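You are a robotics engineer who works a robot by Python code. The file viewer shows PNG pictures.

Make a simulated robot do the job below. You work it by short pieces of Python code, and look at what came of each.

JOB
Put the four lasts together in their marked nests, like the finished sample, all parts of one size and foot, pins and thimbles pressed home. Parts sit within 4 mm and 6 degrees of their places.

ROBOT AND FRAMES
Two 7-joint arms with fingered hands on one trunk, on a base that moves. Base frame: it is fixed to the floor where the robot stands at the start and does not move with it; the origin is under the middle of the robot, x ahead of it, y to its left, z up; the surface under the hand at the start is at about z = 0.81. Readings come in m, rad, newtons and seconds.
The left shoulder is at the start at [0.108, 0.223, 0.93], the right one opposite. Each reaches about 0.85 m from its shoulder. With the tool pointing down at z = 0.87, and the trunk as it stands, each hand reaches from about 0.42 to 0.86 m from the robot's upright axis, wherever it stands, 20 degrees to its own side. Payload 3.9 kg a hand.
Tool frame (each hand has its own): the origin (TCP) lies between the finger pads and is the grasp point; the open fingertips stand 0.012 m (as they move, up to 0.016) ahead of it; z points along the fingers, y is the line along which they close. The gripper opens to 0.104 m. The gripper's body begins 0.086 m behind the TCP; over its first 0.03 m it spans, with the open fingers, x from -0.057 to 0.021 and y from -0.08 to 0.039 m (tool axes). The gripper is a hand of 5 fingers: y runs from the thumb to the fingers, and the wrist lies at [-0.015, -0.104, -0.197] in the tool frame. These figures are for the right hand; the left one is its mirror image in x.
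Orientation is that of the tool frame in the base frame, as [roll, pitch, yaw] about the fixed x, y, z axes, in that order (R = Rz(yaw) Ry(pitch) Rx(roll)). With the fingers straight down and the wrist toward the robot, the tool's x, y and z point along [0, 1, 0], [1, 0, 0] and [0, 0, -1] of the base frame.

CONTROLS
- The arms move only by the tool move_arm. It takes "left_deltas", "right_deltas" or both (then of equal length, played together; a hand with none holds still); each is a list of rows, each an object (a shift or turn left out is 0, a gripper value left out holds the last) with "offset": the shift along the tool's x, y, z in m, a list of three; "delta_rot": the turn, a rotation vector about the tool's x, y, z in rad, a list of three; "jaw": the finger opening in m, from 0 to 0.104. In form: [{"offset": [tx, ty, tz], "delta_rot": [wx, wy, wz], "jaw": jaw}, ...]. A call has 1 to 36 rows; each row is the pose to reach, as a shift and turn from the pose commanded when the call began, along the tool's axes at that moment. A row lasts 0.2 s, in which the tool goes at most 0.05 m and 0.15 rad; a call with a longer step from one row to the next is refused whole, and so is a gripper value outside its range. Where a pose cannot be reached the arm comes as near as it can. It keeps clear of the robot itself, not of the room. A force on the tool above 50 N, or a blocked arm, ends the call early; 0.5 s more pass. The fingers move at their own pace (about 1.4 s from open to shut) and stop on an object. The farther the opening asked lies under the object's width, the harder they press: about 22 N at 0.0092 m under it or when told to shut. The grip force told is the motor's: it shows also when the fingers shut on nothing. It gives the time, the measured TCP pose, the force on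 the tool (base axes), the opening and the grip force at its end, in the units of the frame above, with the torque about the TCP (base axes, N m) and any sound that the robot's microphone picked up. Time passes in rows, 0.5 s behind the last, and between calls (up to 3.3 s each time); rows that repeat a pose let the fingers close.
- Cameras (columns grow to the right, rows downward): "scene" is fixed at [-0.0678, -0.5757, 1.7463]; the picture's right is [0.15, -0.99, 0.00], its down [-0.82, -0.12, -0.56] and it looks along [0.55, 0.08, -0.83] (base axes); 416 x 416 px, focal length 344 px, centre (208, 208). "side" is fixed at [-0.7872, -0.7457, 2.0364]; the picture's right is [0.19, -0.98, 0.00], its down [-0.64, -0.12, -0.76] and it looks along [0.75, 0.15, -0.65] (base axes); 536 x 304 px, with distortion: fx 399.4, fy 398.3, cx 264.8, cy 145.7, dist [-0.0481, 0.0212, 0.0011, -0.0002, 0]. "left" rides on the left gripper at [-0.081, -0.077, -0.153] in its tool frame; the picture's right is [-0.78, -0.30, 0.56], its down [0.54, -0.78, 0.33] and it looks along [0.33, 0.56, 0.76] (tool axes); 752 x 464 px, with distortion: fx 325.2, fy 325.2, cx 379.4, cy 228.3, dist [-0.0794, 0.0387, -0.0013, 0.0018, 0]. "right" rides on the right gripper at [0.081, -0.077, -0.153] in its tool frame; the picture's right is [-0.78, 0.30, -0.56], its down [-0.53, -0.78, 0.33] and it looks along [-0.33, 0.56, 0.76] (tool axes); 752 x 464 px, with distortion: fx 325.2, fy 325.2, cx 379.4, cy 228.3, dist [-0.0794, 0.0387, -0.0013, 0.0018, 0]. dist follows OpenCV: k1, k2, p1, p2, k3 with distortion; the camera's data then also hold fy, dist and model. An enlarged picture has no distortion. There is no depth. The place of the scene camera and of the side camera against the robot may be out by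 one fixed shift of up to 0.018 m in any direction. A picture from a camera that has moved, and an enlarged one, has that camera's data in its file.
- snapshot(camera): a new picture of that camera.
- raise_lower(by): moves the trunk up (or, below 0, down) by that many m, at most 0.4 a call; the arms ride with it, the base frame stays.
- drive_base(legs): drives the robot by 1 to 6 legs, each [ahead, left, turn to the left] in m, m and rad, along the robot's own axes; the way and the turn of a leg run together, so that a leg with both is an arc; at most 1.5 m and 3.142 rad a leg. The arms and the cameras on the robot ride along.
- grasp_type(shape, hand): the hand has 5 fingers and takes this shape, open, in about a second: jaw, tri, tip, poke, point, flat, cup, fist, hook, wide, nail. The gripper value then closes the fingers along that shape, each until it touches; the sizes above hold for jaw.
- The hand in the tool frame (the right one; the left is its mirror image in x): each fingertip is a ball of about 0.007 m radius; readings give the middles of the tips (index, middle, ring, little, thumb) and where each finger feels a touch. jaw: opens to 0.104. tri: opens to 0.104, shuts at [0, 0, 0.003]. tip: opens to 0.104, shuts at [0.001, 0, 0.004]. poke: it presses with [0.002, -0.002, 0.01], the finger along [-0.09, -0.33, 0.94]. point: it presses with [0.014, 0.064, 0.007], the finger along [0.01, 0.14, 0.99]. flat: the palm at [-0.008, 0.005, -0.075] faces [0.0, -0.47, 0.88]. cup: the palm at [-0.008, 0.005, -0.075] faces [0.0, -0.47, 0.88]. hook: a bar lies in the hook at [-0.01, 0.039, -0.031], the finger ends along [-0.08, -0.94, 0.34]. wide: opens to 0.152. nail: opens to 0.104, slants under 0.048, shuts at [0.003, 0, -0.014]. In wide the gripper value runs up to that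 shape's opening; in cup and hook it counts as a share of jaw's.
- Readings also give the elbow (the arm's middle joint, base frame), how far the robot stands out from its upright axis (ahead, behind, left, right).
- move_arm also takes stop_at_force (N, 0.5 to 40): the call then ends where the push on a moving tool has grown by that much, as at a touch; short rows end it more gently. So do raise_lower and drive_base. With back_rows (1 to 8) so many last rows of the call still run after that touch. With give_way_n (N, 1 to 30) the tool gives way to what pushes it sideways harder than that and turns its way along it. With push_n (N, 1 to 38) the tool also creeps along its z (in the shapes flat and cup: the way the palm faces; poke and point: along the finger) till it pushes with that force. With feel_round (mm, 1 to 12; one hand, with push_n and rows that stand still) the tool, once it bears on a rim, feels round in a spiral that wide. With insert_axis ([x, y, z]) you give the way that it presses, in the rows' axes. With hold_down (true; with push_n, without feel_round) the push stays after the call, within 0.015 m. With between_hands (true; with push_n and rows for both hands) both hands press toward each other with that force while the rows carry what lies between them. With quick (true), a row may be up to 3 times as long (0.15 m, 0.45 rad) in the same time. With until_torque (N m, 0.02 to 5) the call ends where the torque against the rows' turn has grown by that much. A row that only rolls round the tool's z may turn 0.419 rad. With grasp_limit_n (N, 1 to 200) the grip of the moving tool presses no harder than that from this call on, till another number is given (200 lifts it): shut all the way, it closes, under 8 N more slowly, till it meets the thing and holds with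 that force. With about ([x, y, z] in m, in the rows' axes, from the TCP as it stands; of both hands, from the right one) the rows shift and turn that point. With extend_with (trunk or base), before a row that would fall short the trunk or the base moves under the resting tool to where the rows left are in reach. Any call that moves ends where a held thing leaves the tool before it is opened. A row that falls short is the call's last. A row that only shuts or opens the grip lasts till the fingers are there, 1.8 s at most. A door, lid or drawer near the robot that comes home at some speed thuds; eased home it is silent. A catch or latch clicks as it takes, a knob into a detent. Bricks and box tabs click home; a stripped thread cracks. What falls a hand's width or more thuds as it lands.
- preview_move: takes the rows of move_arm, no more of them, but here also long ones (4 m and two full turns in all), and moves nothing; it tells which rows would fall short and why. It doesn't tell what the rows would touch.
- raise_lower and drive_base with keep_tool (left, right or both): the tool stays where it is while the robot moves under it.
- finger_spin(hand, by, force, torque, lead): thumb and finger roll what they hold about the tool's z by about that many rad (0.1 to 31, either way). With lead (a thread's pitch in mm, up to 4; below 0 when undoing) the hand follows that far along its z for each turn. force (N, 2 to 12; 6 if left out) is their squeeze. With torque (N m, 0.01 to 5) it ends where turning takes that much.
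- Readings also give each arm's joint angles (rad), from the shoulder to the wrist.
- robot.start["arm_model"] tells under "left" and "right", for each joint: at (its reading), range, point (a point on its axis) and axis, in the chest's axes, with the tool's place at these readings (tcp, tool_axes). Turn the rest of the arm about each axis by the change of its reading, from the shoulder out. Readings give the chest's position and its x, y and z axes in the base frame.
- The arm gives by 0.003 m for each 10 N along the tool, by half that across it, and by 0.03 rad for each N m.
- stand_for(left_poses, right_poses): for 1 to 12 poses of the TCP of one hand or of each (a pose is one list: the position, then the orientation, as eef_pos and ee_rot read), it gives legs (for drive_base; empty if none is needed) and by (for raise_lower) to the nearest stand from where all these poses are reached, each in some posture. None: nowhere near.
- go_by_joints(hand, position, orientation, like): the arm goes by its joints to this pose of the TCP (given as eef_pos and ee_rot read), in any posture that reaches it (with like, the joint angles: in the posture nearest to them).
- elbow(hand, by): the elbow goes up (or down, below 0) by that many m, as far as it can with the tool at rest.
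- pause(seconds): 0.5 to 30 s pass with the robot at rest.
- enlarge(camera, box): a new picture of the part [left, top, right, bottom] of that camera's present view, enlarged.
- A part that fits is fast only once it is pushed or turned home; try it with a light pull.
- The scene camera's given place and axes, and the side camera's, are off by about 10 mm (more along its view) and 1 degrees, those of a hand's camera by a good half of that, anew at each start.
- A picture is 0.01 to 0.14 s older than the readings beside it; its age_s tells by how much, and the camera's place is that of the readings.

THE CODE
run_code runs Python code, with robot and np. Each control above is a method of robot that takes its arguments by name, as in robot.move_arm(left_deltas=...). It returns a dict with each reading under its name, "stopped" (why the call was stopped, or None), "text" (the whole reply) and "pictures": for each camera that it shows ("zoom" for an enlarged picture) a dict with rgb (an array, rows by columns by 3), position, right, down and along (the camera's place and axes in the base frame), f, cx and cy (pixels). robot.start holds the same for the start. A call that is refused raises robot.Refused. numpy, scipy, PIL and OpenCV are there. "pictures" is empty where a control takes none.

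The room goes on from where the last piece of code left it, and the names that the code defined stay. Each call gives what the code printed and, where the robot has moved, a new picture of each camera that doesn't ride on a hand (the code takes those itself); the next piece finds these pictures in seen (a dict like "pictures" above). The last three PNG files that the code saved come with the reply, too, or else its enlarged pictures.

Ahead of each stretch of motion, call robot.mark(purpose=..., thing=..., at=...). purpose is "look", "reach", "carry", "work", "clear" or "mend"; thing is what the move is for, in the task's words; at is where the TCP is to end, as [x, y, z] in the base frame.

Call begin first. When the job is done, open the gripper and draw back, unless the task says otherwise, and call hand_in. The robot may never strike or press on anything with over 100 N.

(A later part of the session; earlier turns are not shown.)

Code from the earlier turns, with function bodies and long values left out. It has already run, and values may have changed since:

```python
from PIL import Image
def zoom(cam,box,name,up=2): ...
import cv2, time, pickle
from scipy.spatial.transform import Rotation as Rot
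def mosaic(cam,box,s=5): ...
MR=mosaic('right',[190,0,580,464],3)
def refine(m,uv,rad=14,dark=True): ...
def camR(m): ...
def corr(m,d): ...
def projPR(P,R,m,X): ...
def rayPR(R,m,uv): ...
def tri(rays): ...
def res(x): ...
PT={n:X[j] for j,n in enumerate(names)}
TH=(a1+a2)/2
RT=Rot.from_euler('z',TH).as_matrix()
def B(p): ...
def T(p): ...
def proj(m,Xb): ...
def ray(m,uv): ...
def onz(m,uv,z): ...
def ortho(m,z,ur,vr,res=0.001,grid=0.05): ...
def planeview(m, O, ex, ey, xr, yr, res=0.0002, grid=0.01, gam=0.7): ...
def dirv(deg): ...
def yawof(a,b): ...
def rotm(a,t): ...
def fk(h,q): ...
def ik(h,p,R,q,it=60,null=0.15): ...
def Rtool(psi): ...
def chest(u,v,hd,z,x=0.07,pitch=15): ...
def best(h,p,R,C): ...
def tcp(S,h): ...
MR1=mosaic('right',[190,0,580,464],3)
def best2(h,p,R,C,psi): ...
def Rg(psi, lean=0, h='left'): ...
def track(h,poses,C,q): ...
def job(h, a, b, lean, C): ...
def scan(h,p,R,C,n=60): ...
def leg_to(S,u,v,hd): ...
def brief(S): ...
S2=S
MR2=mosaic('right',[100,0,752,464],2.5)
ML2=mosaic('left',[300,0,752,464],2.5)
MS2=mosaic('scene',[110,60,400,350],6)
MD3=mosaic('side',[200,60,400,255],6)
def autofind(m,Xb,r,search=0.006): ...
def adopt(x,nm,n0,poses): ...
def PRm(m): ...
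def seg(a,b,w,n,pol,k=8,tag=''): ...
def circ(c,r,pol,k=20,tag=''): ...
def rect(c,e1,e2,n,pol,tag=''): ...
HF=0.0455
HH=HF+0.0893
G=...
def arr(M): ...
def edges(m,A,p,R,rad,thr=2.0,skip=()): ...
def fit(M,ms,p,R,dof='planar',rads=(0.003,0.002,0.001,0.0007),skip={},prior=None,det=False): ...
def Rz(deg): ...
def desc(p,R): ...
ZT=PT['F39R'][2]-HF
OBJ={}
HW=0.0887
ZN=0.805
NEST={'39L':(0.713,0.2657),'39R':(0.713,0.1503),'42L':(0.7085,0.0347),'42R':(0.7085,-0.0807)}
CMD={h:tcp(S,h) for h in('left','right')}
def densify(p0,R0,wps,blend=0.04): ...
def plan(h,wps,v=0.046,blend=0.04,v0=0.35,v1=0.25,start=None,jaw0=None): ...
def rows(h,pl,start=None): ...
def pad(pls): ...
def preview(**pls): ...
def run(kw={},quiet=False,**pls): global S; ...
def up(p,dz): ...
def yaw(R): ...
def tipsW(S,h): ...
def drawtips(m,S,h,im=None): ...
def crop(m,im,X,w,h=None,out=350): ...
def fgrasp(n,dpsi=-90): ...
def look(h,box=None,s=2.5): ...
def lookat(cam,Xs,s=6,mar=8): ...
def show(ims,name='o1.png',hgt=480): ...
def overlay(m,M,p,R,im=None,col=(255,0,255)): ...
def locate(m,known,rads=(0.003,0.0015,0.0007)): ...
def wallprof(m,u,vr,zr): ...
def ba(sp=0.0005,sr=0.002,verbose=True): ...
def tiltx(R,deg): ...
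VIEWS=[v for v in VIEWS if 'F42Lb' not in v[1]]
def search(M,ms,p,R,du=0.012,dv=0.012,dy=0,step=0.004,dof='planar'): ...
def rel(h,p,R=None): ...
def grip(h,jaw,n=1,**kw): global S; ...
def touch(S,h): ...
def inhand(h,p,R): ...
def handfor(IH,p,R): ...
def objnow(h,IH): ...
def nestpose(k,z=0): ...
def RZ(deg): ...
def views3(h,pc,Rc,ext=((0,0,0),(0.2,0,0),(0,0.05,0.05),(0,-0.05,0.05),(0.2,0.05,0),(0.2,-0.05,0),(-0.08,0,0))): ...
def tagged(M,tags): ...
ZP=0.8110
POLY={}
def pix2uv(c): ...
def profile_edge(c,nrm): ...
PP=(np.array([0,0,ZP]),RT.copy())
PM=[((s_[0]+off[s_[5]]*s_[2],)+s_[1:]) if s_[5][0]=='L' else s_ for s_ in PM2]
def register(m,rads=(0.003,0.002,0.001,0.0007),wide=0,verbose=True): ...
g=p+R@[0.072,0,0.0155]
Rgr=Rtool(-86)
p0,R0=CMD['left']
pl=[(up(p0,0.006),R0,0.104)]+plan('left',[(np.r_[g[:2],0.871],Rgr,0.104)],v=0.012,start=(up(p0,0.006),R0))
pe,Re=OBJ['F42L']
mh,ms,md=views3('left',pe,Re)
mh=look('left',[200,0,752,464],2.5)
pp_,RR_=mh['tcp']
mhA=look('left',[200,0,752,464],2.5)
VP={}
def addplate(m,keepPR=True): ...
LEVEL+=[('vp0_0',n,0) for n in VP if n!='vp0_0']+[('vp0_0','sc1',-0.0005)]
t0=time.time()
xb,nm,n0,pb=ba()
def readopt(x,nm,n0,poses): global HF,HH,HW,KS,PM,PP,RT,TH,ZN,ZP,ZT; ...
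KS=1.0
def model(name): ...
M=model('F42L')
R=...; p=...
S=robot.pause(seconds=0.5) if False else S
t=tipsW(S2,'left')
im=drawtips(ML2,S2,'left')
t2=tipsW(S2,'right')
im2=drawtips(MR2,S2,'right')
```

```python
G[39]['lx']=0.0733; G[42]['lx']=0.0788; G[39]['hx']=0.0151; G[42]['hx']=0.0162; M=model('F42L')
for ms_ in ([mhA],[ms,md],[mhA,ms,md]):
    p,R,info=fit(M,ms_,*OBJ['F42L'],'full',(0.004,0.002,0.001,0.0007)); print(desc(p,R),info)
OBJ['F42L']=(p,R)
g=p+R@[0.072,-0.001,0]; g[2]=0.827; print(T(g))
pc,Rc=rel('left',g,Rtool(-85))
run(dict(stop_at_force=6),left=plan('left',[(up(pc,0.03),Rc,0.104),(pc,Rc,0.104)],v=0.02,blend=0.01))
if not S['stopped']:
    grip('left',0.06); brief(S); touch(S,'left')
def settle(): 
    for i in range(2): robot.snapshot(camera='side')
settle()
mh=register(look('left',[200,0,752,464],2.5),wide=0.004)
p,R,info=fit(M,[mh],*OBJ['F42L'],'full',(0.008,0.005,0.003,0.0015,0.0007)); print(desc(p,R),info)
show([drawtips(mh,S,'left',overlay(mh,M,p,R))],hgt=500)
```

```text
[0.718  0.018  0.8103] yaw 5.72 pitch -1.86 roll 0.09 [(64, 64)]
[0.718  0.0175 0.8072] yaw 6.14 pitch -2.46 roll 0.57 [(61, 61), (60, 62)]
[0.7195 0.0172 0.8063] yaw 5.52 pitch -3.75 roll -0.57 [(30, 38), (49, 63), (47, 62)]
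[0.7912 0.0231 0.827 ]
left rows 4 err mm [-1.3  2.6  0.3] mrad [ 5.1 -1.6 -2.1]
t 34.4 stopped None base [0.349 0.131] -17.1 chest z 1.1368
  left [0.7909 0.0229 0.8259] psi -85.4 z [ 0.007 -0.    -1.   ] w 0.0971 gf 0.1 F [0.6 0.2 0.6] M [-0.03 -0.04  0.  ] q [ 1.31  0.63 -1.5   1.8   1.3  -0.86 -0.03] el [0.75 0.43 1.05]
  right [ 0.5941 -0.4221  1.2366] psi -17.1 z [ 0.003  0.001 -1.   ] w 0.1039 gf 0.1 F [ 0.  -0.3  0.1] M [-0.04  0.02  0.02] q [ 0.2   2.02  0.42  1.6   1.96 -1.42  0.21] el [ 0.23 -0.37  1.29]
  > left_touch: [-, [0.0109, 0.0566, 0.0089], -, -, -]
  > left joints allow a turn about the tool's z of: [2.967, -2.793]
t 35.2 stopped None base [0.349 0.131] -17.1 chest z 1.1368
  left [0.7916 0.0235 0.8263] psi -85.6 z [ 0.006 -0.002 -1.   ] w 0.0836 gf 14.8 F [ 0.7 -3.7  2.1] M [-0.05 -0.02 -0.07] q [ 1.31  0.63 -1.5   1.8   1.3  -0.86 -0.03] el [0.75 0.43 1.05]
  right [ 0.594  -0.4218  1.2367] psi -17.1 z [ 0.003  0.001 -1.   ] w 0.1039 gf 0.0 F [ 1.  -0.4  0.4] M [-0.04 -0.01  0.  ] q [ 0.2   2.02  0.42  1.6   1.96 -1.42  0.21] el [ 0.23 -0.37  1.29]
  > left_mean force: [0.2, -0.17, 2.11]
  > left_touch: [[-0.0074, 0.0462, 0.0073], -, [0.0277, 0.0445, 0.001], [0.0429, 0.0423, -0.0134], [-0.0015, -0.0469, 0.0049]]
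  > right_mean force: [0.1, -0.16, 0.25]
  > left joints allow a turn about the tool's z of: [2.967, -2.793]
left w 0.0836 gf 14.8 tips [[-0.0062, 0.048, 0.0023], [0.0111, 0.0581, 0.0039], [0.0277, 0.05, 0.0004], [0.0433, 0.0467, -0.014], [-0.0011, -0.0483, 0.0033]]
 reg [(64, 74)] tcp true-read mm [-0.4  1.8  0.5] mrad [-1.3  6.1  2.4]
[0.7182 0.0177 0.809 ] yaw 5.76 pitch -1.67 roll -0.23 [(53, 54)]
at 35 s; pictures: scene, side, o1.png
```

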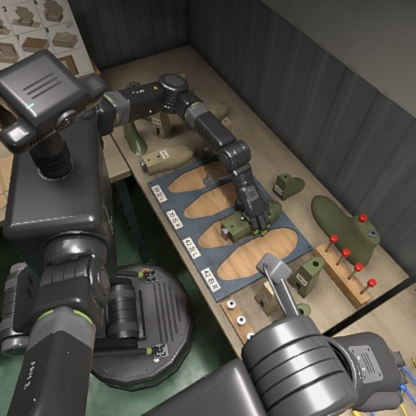

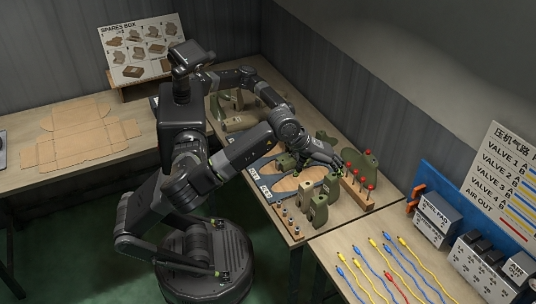

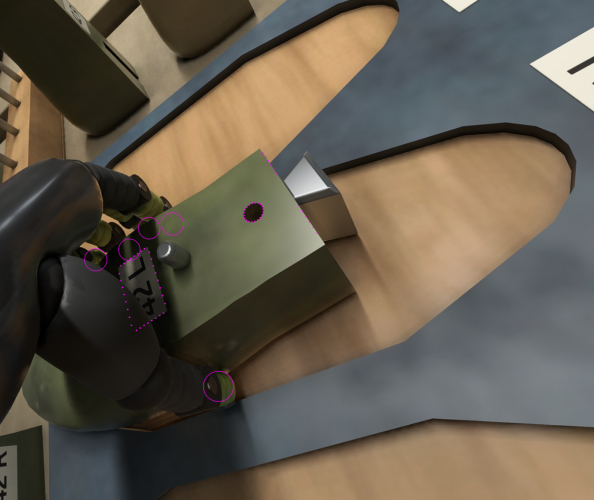

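```python
def moveobj(h,cur,tg):
    Q=tg[1]@cur[1].T; pc,Rc=CMD[h]
    return tg[0]+Q@(pc-cur[0]),Q@Rc
cur=(p,R); tg=nestpose('42L',0.0045)
pt,Rt=moveobj('left',cur,tg); p0,R0=CMD['left']; print(T(pt),T(p0))
IH=inhand('left',*cur)
pl=plan('left',[(up(p0,0.006),R0,None),(up(pt,0.003),Rt,None),(pt,Rt,None)],v=0.008,blend=0.003)
robot.mark(purpose='mend',thing='forepart 42 L',at=pt.tolist())
run(left=pl); touch(S,'left'); settle()
pe,Re=objnow('left',IH); mh,ms,md=views3('left',pe,Re); mh=register(look('left',[200,0,752,464],2.5),wide=0.004)
print('goal',desc(*nestpose('42L')))
a=fit(M,[mh],pe,Re,'full',(0.005,0.003,0.0015,0.0007)); print('hand',desc(*a[:2]),a[2])
b=fit(M,[ms,md],*a[:2],'full',(0.004,0.003,0.0015,0.0007)); print('fixed',desc(*b[:2]),b[2])
show([overlay(mh,M,*a[:2]),overlay(ms,M,*b[:2])],hgt=520)
```

```text
[0.78   0.0272 0.8268] [0.7922 0.0203 0.8256]
left rows 6 err mm [-1.   1.2  2.4] mrad [-1.6 -1.2  1.3]
t 36.9 stopped None base [0.349 0.131] -17.1 chest z 1.1369
  left [0.779  0.0284 0.8292] psi -90.9 z [-0.023 -0.003 -1.   ] w 0.08 gf 21.2 F [-0.6  0.8 -1.6] M [-0.19 -0.05  0.12] q [ 1.33  0.65 -1.51  1.8   1.42 -0.87 -0.17] el [0.75 0.43 1.05]
  right [ 0.5943 -0.4218  1.2368] psi -17.1 z [ 0.003  0.001 -1.   ] w 0.1039 gf 0.1 F [0.3 0.3 0.6] M [ 0.   -0.01  0.02] q [ 0.2   2.02  0.42  1.6   1.96 -1.42  0.2 ] el [ 0.23 -0.37  1.29]
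  > left_touch: [[-0.0046, 0.045, 0.0033], [0.0125, 0.0495, 0.0091], [0.0271, 0.0461, 0.0019], [0.0433, 0.04, -0.0169], [-0.0007, -0.041, 0.0011]]
  > left joints allow a turn about the tool's z of: [2.793, -2.967]
left w 0.08 gf 21.2 tips [[-0.0048, 0.0492, 0.0039], [0.0114, 0.0514, 0.0043], [0.0284, 0.0502, 0.0018], [0.0433, 0.0467, -0.014], [-0.0026, -0.0452, 0.0024]]
 reg [(75, 90)] tcp true-read mm [1.  3.2 0.2] mrad [-2.3  3.6  0.7]
goal [0.7056 0.0321 0.8079] yaw 0.00 pitch 0.00 roll 0.00
hand [0.7059 0.0264 0.8138] yaw 2.60 pitch 1.19 roll 0.14 [(52, 54)]
fixed [0.7055 0.0256 0.8124] yaw 2.95 pitch 0.58 roll 0.85 [(43, 43), (52, 52)]
at 37 s; pictures: scene, side, o1.png
```

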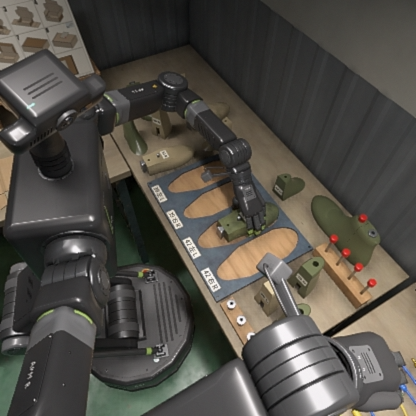

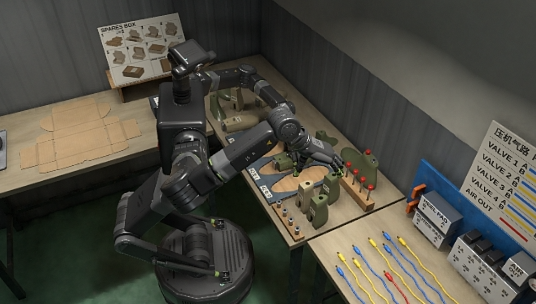

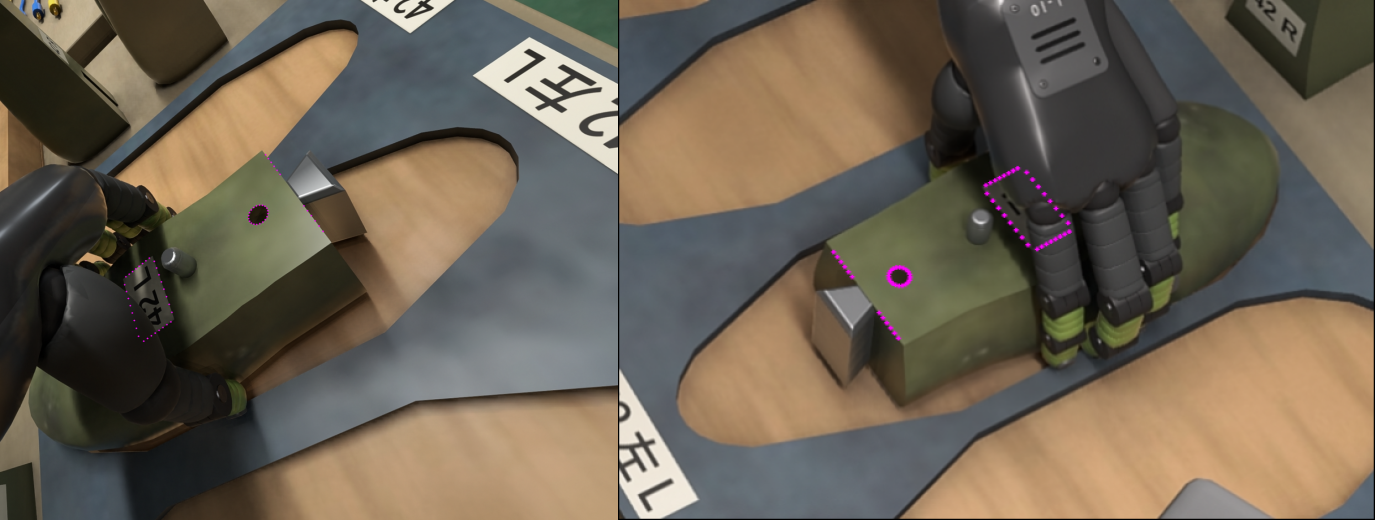

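```python
def flat(p,R): return p,Rz(yaw(R))
def avg(a,b,w=0.5): return a[0]*w+b[0]*(1-w),Rot.from_matrix([a[1],b[1]]).mean([w,1-w]).as_matrix()
cur=flat(*avg(a,b)); tg=nestpose('42L'); tg=(np.r_[tg[0][:2],cur[0][2]],tg[1])
pt,Rt=moveobj('left',cur,tg)
IH=inhand('left',*avg(a,b))
run(dict(stop_at_force=7),left=plan('left',[(pt,Rt,None),(up(pt,-0.004),Rt,None)],v=0.006,blend=0.001)); touch(S,'left'); settle()
pe,Re=objnow('left',IH); mh,ms,md=views3('left',pe,Re); mh=register(look('left',[200,0,752,464],2.5),wide=0.004)
a=fit(M,[mh],pe,Re,'full',(0.005,0.003,0.0015,0.0007)); print('hand',desc(*a[:2]),a[2])
b=fit(M,[ms,md],*a[:2],'full',(0.004,0.003,0.0015,0.0007)); print('fixed',desc(*b[:2]),b[2])
show([overlay(ms,M,*b[:2])],hgt=520)
```

```text
left rows 4 err mm [-1.1  2.5  6.2] mrad [-5.9 -4.9 10.8]
t 38.1 stopped None base [0.349 0.131] -17.1 chest z 1.1368
  left [0.7788 0.0321 0.829 ] psi -93.1 z [-0.019 -0.007 -1.   ] w 0.0792 gf 22.3 F [1.7 3.  3.7] M [-0.45 -0.19  0.28] q [ 1.32  0.65 -1.5   1.79  1.46 -0.87 -0.24] el [0.74 0.44 1.05]
  right [ 0.5934 -0.4207  1.2369] psi -17.1 z [ 0.003  0.001 -1.   ] w 0.1039 gf 0.1 F [ 0.3  0.7 -0.6] M [0. 0. 0.] q [ 0.2   2.02  0.42  1.6   1.96 -1.42  0.2 ] el [ 0.23 -0.37  1.29]
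  > left_touch: [[-0.0064, 0.0438, 0.0037], [0.0135, 0.0517, 0.0109], [0.0288, 0.0466, 0.0006], [0.0427, 0.0413, -0.019], [-0.0007, -0.0418, 0.0018]]
  > left joints allow a turn about the tool's z of: [2.793, -2.967]
left w 0.0792 gf 22.3 tips [[-0.0064, 0.0473, 0.0039], [0.0114, 0.0514, 0.0043], [0.0285, 0.0495, 0.0003], [0.0424, 0.0477, -0.0137], [-0.0006, -0.0459, 0.003]]
 reg [(80, 92)] tcp true-read mm [ 0.8  1.7 -0.9] mrad [-4.1  4.4  2.9]
hand [0.7062 0.0325 0.8106] yaw -0.36 pitch -0.24 roll -0.12 [(53, 54)]
fixed [0.7061 0.0322 0.8093] yaw -0.10 pitch -0.89 roll 0.84 [(43, 46), (50, 52)]
at 38 s; pictures: scene, side, o1.png
```

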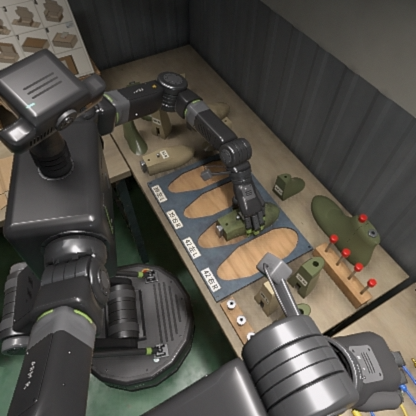

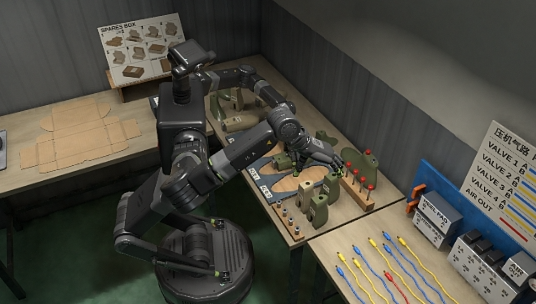

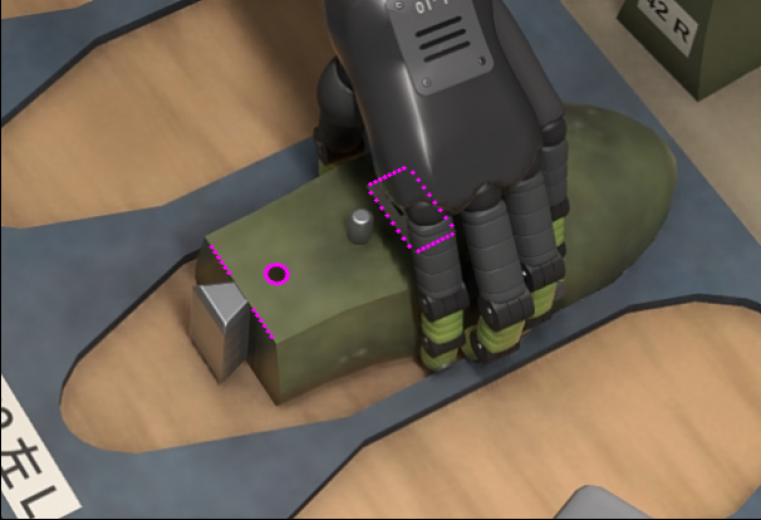

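```python
def fgrasp(n,dpsi=-90,hz=0.0195):
    p,R=OBJ[n]; s=int(n[1:3]); return p+R@np.array([0.076 if s==39 else 0.082,0,hz]),Rtool(yaw(R)+dpsi)
def resync(h):
    pass
g,Rgr=fgrasp('F39L'); print(T(g))
p0,R0=CMD['left']
robot.mark(purpose='clear',thing='forepart 42 L',at=up(p0,0.08).tolist())
p1=up(p0,0.005)
run(quiet=True,left=[(up(p0,0.003),R0,0.096),(p1,R0,0.096)]+plan('left',[(up(p0,0.05),R0,0.096)],start=(p1,R0),v=0.03,v1=1))
robot.mark(purpose='reach',thing='forepart 39 L',at=g.tolist())
pl=plan('left',[(up(p0,0.125),R0,0.104,0.06),(up(g,0.13),Rgr,0.104,0.04),(up(g,0.085),Rgr,0.104)])
run(left=pl)
S=robot.grasp_type(shape='tri',hand='left'); touch(S,'left'); settle()
mh=look('left',[150,60,640,464],2.5); 
MS5=mosaic('scene',[140,100,320,290],6); MD5=lookat('side',[B([0.65,0.0,0.8]),B([0.92,0.1,0.85]),B([0.7,-0.05,0.8])])
a=fit(M,[MS5,MD5],*nestpose('42L'),'planarz',(0.003,0.0015,0.0007)); print('F42L',desc(*a[:2]),a[2]); OBJ['F42L']=a[:2]
a=fit(model('F39L'),[mh],*OBJ['F39L'],'planarz',(0.005,0.003,0.0015,0.0007)); print('F39L',desc(*a[:2]),a[2],desc(*OBJ['F39L']))
show([drawtips(mh,S,'left',overlay(mh,model('F39L'),*a[:2])),MS5],hgt=600)
```

```text
[0.9237 0.5209 0.8174]
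left rows 16 err mm [-2.3  2.5  5. ] mrad [ 6.8 -8.6  0.4]
t 44.0 stopped None base [0.349 0.131] -17.1 chest z 1.1375
  left [0.9214 0.5234 0.9074] psi -76.4 z [ 0.009  0.007 -1.   ] w 0.0976 gf 0.0 F [ 0.2 -0.5 -0.4] M [ 0.01  0.01 -0.01] q [ 1.31  1.4  -1.26  1.16  2.15 -1.36 -1.37] el [0.61 0.62 1.12]
  right [ 0.5931 -0.4206  1.2365] psi -17.1 z [ 0.002 -0.001 -1.   ] w 0.1039 gf 0.1 F [ 0.4  0.5 -0.2] M [-0.01  0.04 -0.02] q [ 0.2   2.02  0.42  1.6   1.96 -1.42  0.21] el [ 0.23 -0.37  1.29]
  > left joints allow a turn about the tool's z of: [1.571, -4.189]
left w 0.0971 gf 0.1 tips [[-0.0086, 0.0594, 0.0025], [0.0084, 0.0591, 0.0036], [0.0257, -0.0064, -0.0516], [0.0372, -0.0098, -0.0558], [0.0002, -0.0578, 0.0021]]
F42L [0.7059 0.0328 0.8075] yaw 0.16 pitch 0.00 roll 0.00 [(64, 64), (64, 64)]
F39L [0.8518 0.502  0.7985] yaw 13.56 pitch 0.00 roll 0.00 [(63, 64)] [0.8498 0.503  0.7979] yaw 13.62 pitch 0.00 roll 0.00
at 51 s; pictures: scene, side, o1.png
```

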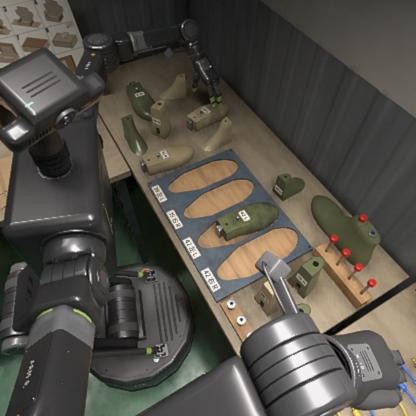

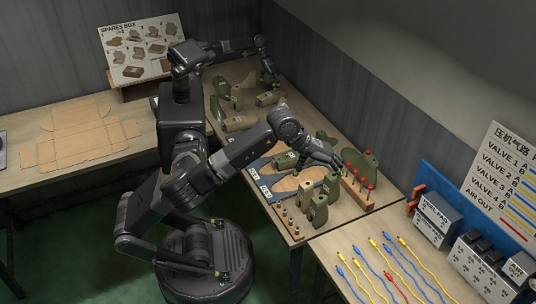

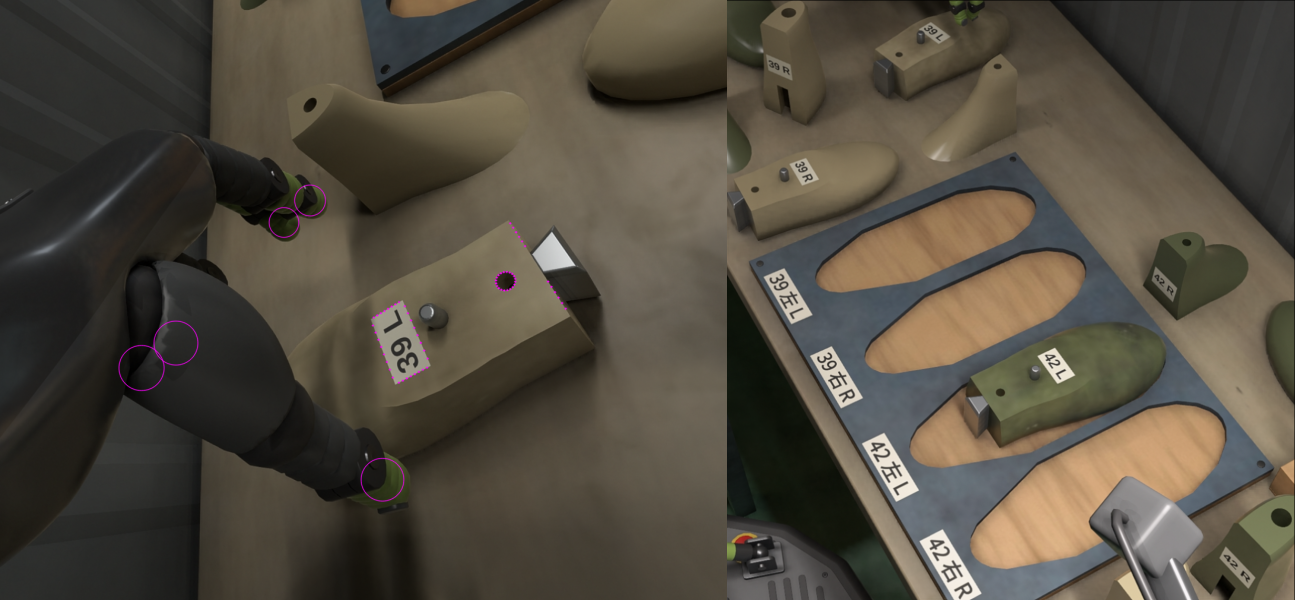

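```python
DZ=0.003   # touches show the real surfaces this much above the pictures' frame
def sync(h): CMD[h]=tcp(S,h)
def hold(h,jaw,n=2): return [(CMD[h][0],CMD[h][1],jaw)]*n
OBJ['F39L']=(np.r_[a[0][:2],ZT],a[1]); sync('left')
g,Rgr=fgrasp('F39L',hz=0.0172+DZ); print(T(g))
pl=plan('left',[(up(g,0.05),Rgr,0.104),(g,Rgr,0.104)],v=0.03,blend=0.02)
run(left=pl+[(g,Rgr,0.104),(g,Rgr,0.055),(g,Rgr,0.055),(g,Rgr,0.055)]); touch(S,'left'); settle()
M=model('F39L'); mh=look('left',[150,100,600,464],2.5)
a=fit(M,[mh],*OBJ['F39L'],'full',(0.008,0.005,0.003,0.0015,0.0007)); print('F39L',desc(*a[:2]),a[2])
show([drawtips(mh,S,'left',overlay(mh,M,*a[:2])),lookat('scene',[g+[0.08,0,0],g-[0.08,0,0],g+[0,0.08,0.1],g-[0,0.08,0]])],hgt=480)
```

```text
[0.9256 0.5198 0.8181]
left rows 9 err mm [ 0.2 -0.1 -0.2] mrad [-0.8  0.8  1.3]
t 56.2 stopped None base [0.349 0.131] -17.1 chest z 1.1375
  left [0.9258 0.5197 0.8179] psi -76.4 z [-0.001 -0.001 -1.   ] w 0.07 gf 22.0 F [-0.9  0.   0.2] M [ 0.02 -0.    0.01] q [ 1.12  1.32 -1.29  1.05  2.24 -1.22 -1.52] el [0.62 0.61 1.09]
  right [ 0.593  -0.4203  1.2366] psi -17.1 z [ 0.002 -0.001 -1.   ] w 0.1039 gf 0.0 F [ 0.6  0.1 -0.5] M [-0.05  0.    0.  ] q [ 0.2   2.02  0.42  1.6   1.96 -1.42  0.21] el [ 0.23 -0.37  1.29]
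  > left_mean force: [0.39, 0.27, 0.02]
  > left_touch: [[-0.0076, 0.0398, 0.0046], [0.0088, 0.0414, 0.0051], -, -, [0.0003, -0.0378, 0.004]]
  > right_mean force: [0.11, 0.07, -0.22]
  > left joints allow a turn about the tool's z of: [1.396, -0.873]
left w 0.07 gf 22.0 tips [[-0.0088, 0.0446, 0.0045], [0.0084, 0.046, 0.0036], [0.0256, -0.0068, -0.0625], [0.0356, -0.0073, -0.0674], [0.0008, -0.0426, 0.0026]]
F39L [0.8508 0.5019 0.7995] yaw 13.36 pitch 0.66 roll 0.13 [(60, 64)]
at 56 s; pictures: scene, side, o1.png
```

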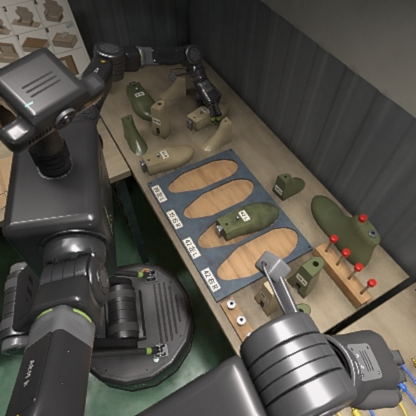

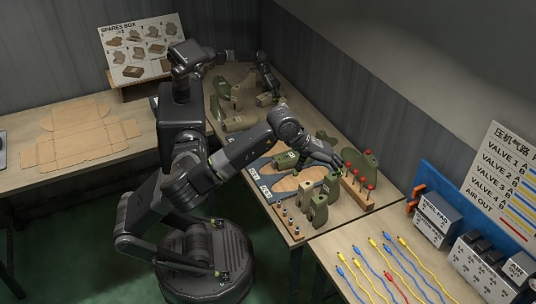

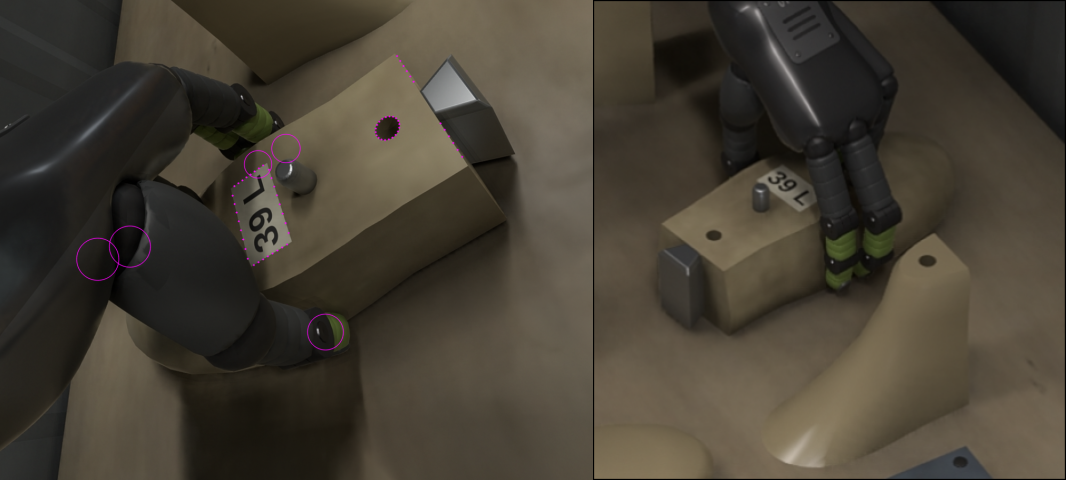

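```python
IH0=inhand('left',*a[:2]); p0,R0=CMD['left']
robot.mark(purpose='carry',thing='forepart 39 L',at=B([0.786,0.262,0.828]).tolist())
run(left=[(up(p0,0.004),R0,None),(up(p0,0.011),R0,None),(up(p0,0.015),R0,None)]); touch(S,'left')
def dIH(A_,B_): return 'd mm %s rot deg %s'%(np.round((B_[0]+B_[1]@[0.08,0,0.015]-A_[0]-A_[1]@[0.08,0,0.015])*1000,1),np.round(np.degrees(Rot.from_matrix(A_[1].T@B_[1]).as_rotvec()),2))
for k in range(3):
    r=robot.enlarge(camera='left',box=[230,170,530,355]); z=r['pictures']['zoom']; z['cam']='left'; z['tcp']=tcp(S,'left')
    a=fit(M,[z],*objnow('left',IH0),'full',(0.008,0.005,0.003,0.0015,0.0007)); print(dIH(IH0,inhand('left',*a[:2])),a[2],r['text'])
show([overlay(z,M,*a[:2])],hgt=400)
```

```text
left rows 3 err mm [-0.2 -0.3 -1.1] mrad [-2.8  0.4  1.3]
t 57.2 stopped None base [0.349 0.131] -17.1 chest z 1.139
  left [0.9254 0.5195 0.832 ] psi -76.4 z [-0.    -0.003 -1.   ] w 0.0712 gf 21.4 F [-0.5  0.2 -5.7] M [-0.01  0.01  0.01] q [ 1.15  1.33 -1.27  1.07  2.22 -1.24 -1.49] el [0.62 0.61 1.1 ]
  right [ 0.5938 -0.4183  1.2354] psi -17.1 z [ 0.002 -0.001 -1.   ] w 0.1039 gf 0.1 F [-0.3 -0.1 -0.2] M [0.01 0.02 0.  ] q [ 0.2   2.02  0.42  1.6   1.96 -1.42  0.21] el [ 0.23 -0.37  1.29]
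  > left_touch: [[-0.0084, 0.0407, 0.0037], [0.0087, 0.0417, 0.0054], -, -, [0.0011, -0.0376, 0.0033]]
  > left joints allow a turn about the tool's z of: [1.571, -4.189]
left w 0.0712 gf 21.4 tips [[-0.0088, 0.0446, 0.0045], [0.0084, 0.046, 0.0036], [0.0251, -0.0038, -0.0659], [0.0369, -0.005, -0.0711], [0.0008, -0.0426, 0.0026]]
d mm [0.5 0.2 0.7] rot deg [-0.28  0.04  0.13] [(58, 58)] 2.42 times; it has an f, cx and cy of its own
d mm [0.5 0.2 0.7] rot deg [-0.29  0.04  0.12] [(58, 58)] 2.42 times; it has an f, cx and cy of its own
d mm [0.5 0.2 0.6] rot deg [-0.29  0.04  0.12] [(58, 58)] 2.42 times; it has an f, cx and cy of its own
at 57 s; pictures: scene, side, o1.png
```

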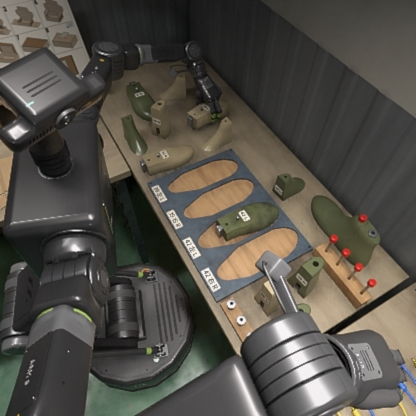

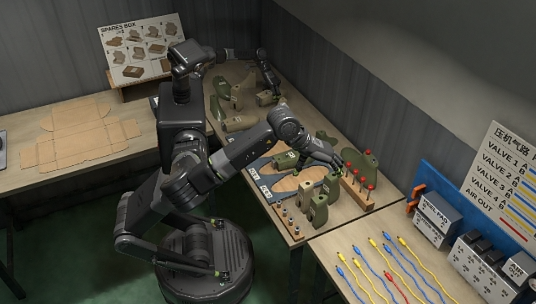

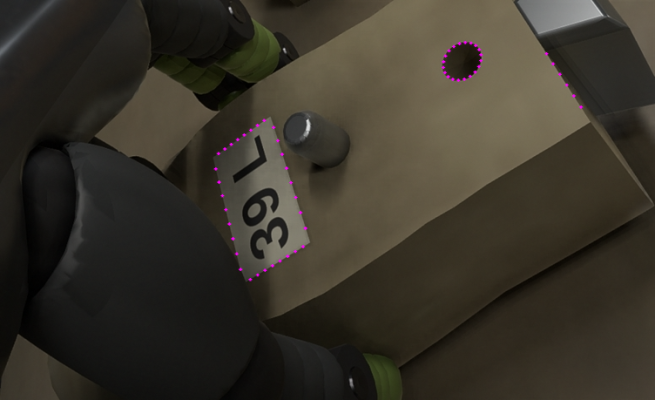

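```python
def measure_held(h,name,IH,box=None,reg=True,fixed=True,rads=(0.005,0.003,0.0015,0.0007),ext=None):
    M=model(name); settle(); pe,Re=objnow(h,IH)
    mh=look(h,box or ([200,0,752,464] if h=='left' else [0,0,552,464]),2.5)
    a=fit(M,[mh],pe,Re,'full',rads); IHn=inhand(h,*a[:2]); print(' slip',dIH(IH,IHn),a[2])
    if reg: register(mh,wide=0.004); a=(mh['tcpW'][0]+mh['tcpW'][1]@IHn[0],mh['tcpW'][1]@IHn[1])
    print(' hand ',desc(*a[:2])); b=None; ms=md=None
    if fixed:
        Xs=arr(M)[0]@a[1].T+a[0]; ms,md=lookat('scene',Xs,mar=16),lookat('side',Xs,mar=12)
        b=fit(M,[ms,md],*a[:2],'full',(0.003,0.0015,0.0007),prior=(0.002,0.01)); print(' fixed',desc(*b[:2]),b[2]); b=b[:2]
    show([overlay(mh,M,*a[:2])]+([overlay(ms,M,*b)] if fixed else []),hgt=420)
    return IHn,a[:2],b,(mh,ms,md)
IH=inhand('left',*a[:2])
pt,Rt=handfor(IH0,*nestpose('39L',0.0025)); Rt=Rtool(np.degrees(np.arctan2(*(RT.T@Rt)[[1,0],1]))); p0,R0=CMD['left']
pl=plan('left',[(np.r_[p0[:2],0.928],R0,None,0.02),(np.r_[pt[:2],0.928],Rt,None,0.05),(up(pt,0.016),Rt,None)],v=0.036)
run(left=pl); touch(S,'left')
IH,a,b,vs=measure_held('left','F39L',IH); print('goal',desc(*nestpose('39L')))
```

```text
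left rows 15 err mm [ 1.8 -0.8 -0.1] mrad [-4.6  8.   2.1]
t 60.5 stopped None base [0.349 0.131] -17.1 chest z 1.1396
  left [0.7888 0.2612 0.8456] psi -89.6 z [-0.008 -0.005 -1.   ] w 0.0713 gf 22.0 F [ 0.9  1.2 -4.8] M [ 0.01  0.03 -0.01] q [ 1.17  1.31 -1.35  2.    1.8  -0.89 -0.75] el [0.63 0.61 1.09]
  right [ 0.5937 -0.4208  1.2372] psi -17.1 z [ 0.002 -0.001 -1.   ] w 0.1039 gf 0.0 F [-0.2  0.8 -0.6] M [-0.01  0.01 -0.02] q [ 0.2   2.01  0.41  1.61  1.95 -1.41  0.21] el [ 0.23 -0.37  1.29]
  > left_touch: [[-0.008, 0.04, 0.0042], [0.009, 0.0413, 0.0048], -, -, [0.0014, -0.0379, 0.0042]]
  > left joints allow a turn about the tool's z of: [2.793, -2.967]
left w 0.0713 gf 22.0 tips [[-0.0088, 0.0446, 0.0045], [0.0084, 0.046, 0.0036], [0.0251, -0.0038, -0.0659], [0.0369, -0.005, -0.0711], [0.0, -0.0418, 0.0037]]
 slip d mm [0.5 0.  0.7] rot deg [-0.17  1.13 -0.21] [(63, 64)]
 reg [(127, 146)] tcp true-read mm [-0.5  1.5 -0.5] mrad [-2.7  2.  -0.1]
 hand  [0.7117 0.2623 0.8277] yaw 0.01 pitch 2.35 roll -0.73
 fixed [0.7125 0.2626 0.8266] yaw 0.09 pitch 1.55 roll -0.62 [(49, 50), (6, 8)]
goal [0.7101 0.262  0.8079] yaw 0.00 pitch 0.00 roll 0.00
at 61 s; pictures: scene, side, o1.png
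```

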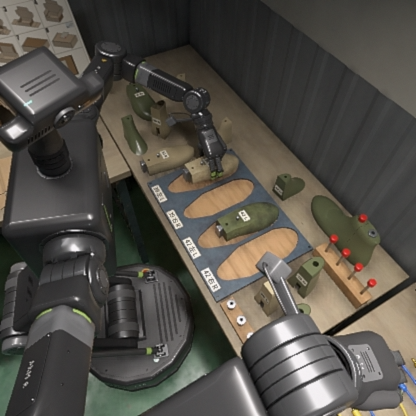

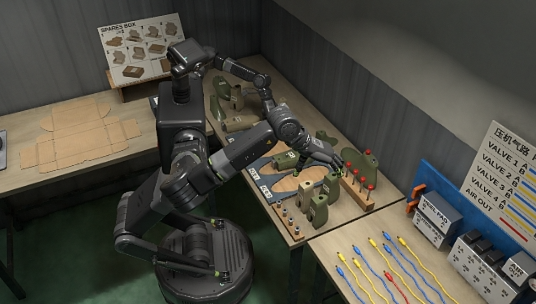

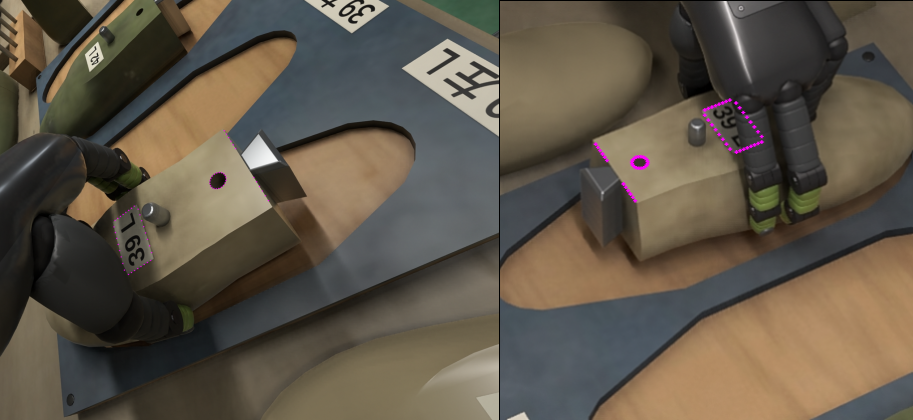

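```python
cur=avg(a,b,0.35); pt,Rt=moveobj('left',cur,nestpose('39L'))
run(dict(stop_at_force=8),left=plan('left',[(up(pt,0.009),Rt,None),(up(pt,-0.002),Rt,None)],v=0.012,blend=0.002)); touch(S,'left')
IH,a,b,vs=measure_held('left','F39L',IH)
```

```text
left rows 3 err mm [ 0.8 -0.6  1.7] mrad [-2.7 -0.1  3.5]
t 61.6 stopped None base [0.349 0.131] -17.1 chest z 1.1375
  left [0.7851 0.2605 0.8287] psi -89.6 z [ 0.032  0.009 -0.999] w 0.0712 gf 22.1 F [ 0.2  0.3 -2.4] M [-0.1   0.02  0.02] q [ 1.22  1.32 -1.45  2.04  1.73 -0.82 -0.72] el [0.63 0.61 1.1 ]
  right [ 0.5933 -0.4206  1.2376] psi -17.1 z [ 0.002 -0.001 -1.   ] w 0.1039 gf 0.1 F [ 0.1 -0.1  0.8] M [ 0.01  0.02 -0.01] q [ 0.2   2.02  0.42  1.6   1.96 -1.42  0.2 ] el [ 0.22 -0.37  1.28]
  > left_touch: [[-0.0092, 0.0416, 0.006], [0.0087, 0.042, 0.005], -, -, [0.0008, -0.0373, 0.0041]]
  > left joints allow a turn about the tool's z of: [2.967, -2.793]
left w 0.0712 gf 22.1 tips [[-0.0093, 0.0433, 0.0041], [0.0084, 0.046, 0.0036], [0.0251, -0.0038, -0.0659], [0.0369, -0.005, -0.0711], [-0.0003, -0.0426, 0.0028]]
 slip d mm [-0. -0. -0.] rot deg [-0.    0.21 -0.03] [(63, 63)]
 reg [(117, 131)] tcp true-read mm [-0.2  1.5 -0.5] mrad [0.4 3.9 1. ]
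 hand  [0.709  0.2619 0.8082] yaw 0.07 pitch 0.37 roll 0.22
 fixed [0.7095 0.2614 0.8076] yaw 0.16 pitch -0.45 roll 0.18 [(47, 47), (7, 10)]
at 62 s; pictures: scene, side, o1.png
```

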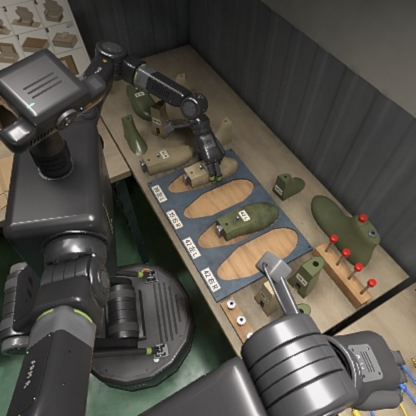

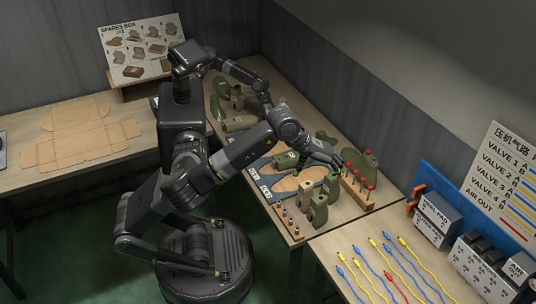

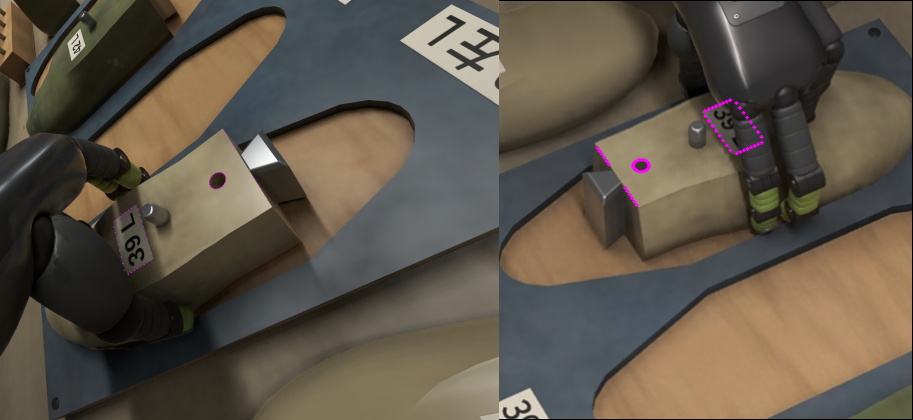

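```python
def release(h,jaw,thing,rise=0.05,v=0.03):
    p0,R0=CMD[h]; robot.mark(purpose='clear',thing=thing,at=up(p0,rise).tolist()); p1=up(p0,0.003)
    run(quiet=True,**{h:[(p0,R0,jaw),(p1,R0,jaw)]+plan(h,[(up(p0,rise),R0,jaw)],start=(p1,R0),v=v,v1=1)})
    if S['stopped']: print('STOP',S['stopped'])
def check(name,cams=('scene','side'),dof='planarz',start=None,mn=None):
    M=model(mn or name); p,R=start or OBJ[name]; Xs=arr(M)[0]@R.T+p
    ms=[lookat(c,Xs,mar=12) for c in cams]; a=fit(M,ms,p,R,dof,(0.003,0.0015,0.0007)); print(name,desc(*a[:2]),a[2]); return a[:2],ms
def approach_look(h,name,mn=None,rads=(0.005,0.003,0.0015,0.0007),dof='planarz'):
    M=model(mn or name); settle(); mh=look(h,[150,60,640,464] if h=='left' else [112,60,602,464],2.5)
    a=fit(M,[mh],*OBJ[name],dof,rads); print(name,'hand',desc(*a[:2]),a[2],'was',desc(*OBJ[name]))
    show([drawtips(mh,S,h,overlay(mh,M,*a[:2]))],hgt=420); return a[:2],mh
OBJ['F39L']=nestpose('39L')
g,Rgr=fgrasp('F39R',hz=0.0172+DZ); p0,R0=CMD['left']
release('left',0.09,'forepart 39 L',0.045)
robot.mark(purpose='reach',thing='forepart 39 R',at=g.tolist())
run(left=plan('left',[(up(p0,0.08),R0,0.104,0.025),(np.r_[g[:2],0.908],Rgr,0.104,0.025),(up(g,0.065),Rgr,0.104)],v=0.04))
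OBJ['F39L'],_=check('F39L')
a,mh=approach_look('left','F39R')
```

```text
left rows 8 err mm [-0.2 -0.1  1. ] mrad [0.6 1.  4.3]
t 67.3 stopped None base [0.349 0.131] -17.1 chest z 1.1371
  left [0.6855 0.3874 0.8841] psi -92.0 z [-0.001  0.001 -1.   ] w 0.0952 gf 0.0 F [0.1 0.1 0.6] M [-0.04  0.   -0.02] q [ 1.28  1.87 -1.49  2.25  2.1  -0.96 -1.18] el [0.47 0.66 1.17]
  right [ 0.5915 -0.4202  1.2369] psi -16.9 z [ 0.004 -0.001 -1.   ] w 0.1039 gf 0.0 F [ 0.7 -0.4 -0.7] M [-0.03 -0.02  0.02] q [ 0.2   2.02  0.42  1.6   1.96 -1.42  0.2 ] el [ 0.23 -0.37  1.29]
  > left joints allow a turn about the tool's z of: [2.967, -0.698]
F39L [0.7091 0.2625 0.8075] yaw 0.57 pitch 0.00 roll 0.00 [(64, 64), (3, 6)]
F39R hand [0.6101 0.3891 0.7978] yaw -2.38 pitch 0.00 roll 0.00 [(62, 64)] was [0.6098 0.3905 0.7979] yaw -2.25 pitch 0.00 roll 0.00
at 70 s; pictures: scene, side, o1.png
```

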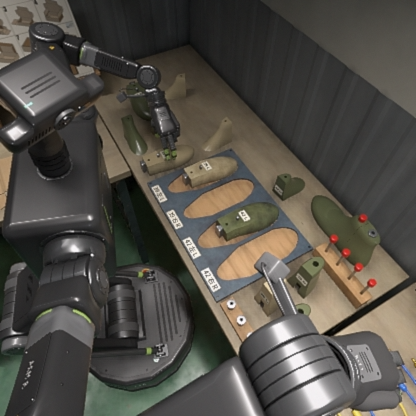

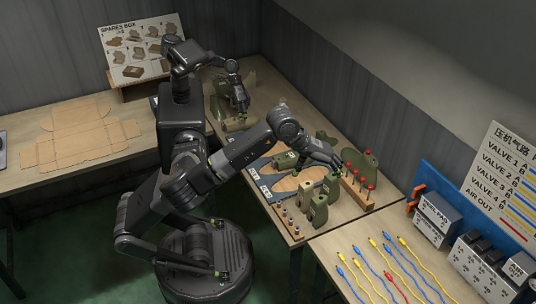

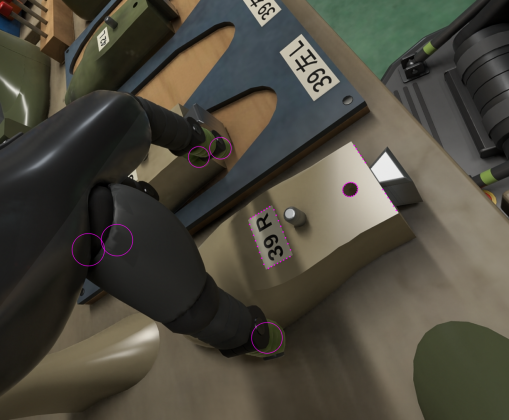

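```python
OBJ['F39R']=(np.r_[a[0][:2],ZT],a[1]); g,Rgr=fgrasp('F39R',hz=0.0172+DZ); print(T(g))
e=[T(onz(mh,proj(mh,PT['sc1']),ZP))]; print('plate edge v',T(PT['sc1'])[1]+0.008); touch(S,'left')
g1=g+B([0,0.0028,0]); pc,Rc=rel('left',g1,Rgr)
run(left=plan('left',[(up(pc,0.02),Rc,0.092)],v=0.025)); touch(S,'left'); print(T(tipsW(S,'left')))
Image.fromarray(np.zeros((8,8,3),np.uint8)).save('o1.png')
```

```text
[0.6861 0.3859 0.8181]
plate edge v 0.32368321517601917
left w 0.0952 gf 0.0 tips [[-0.0082, 0.0534, 0.0039], [0.0091, 0.0589, 0.0043], [0.0259, -0.007, -0.055], [0.0358, -0.0078, -0.0621], [0.0003, -0.0586, 0.001]]
left rows 4 err mm [1.7 0.2 1.6] mrad [1.3 1.9 3. ]
t 73.4 stopped None base [0.349 0.131] -17.1 chest z 1.1371
  left [0.688  0.389  0.8387] psi -92.5 z [-0.001  0.001 -1.   ] w 0.0917 gf 0.0 F [0.3 0.8 0.3] M [-0.01 -0.03 -0.02] q [ 1.22  1.81 -1.59  2.2   2.06 -0.84 -1.26] el [0.49 0.66 1.16]
  right [ 0.5915 -0.4201  1.2369] psi -16.9 z [ 0.004 -0.001 -1.   ] w 0.1039 gf 0.0 F [0.1 0.1 0.4] M [ 0.03  0.02 -0.01] q [ 0.2   2.02  0.42  1.6   1.96 -1.42  0.2 ] el [ 0.23 -0.37  1.29]
  > left joints allow a turn about the tool's z of: [2.967, -0.524]
left w 0.0917 gf 0.0 tips [[-0.0087, 0.0526, 0.004], [0.0092, 0.054, 0.0041], [0.0259, -0.007, -0.055], [0.0358, -0.0078, -0.0621], [0.0001, -0.0539, 0.0029]]
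[[0.677  0.3368 0.8347]
 [0.6948 0.3346 0.8346]
 [0.7142 0.3948 0.8937]
 [0.7241 0.3952 0.9008]
 [0.6904 0.4428 0.8358]]
at 73 s; pictures: scene, side, o1.png
```

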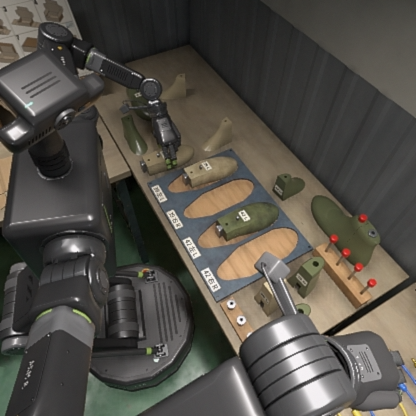

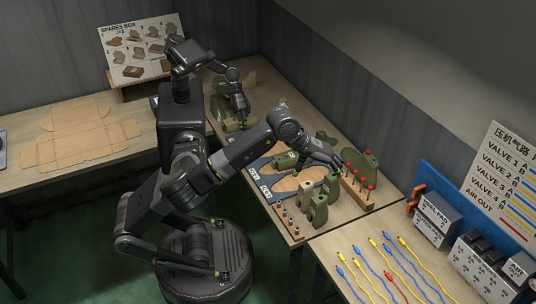

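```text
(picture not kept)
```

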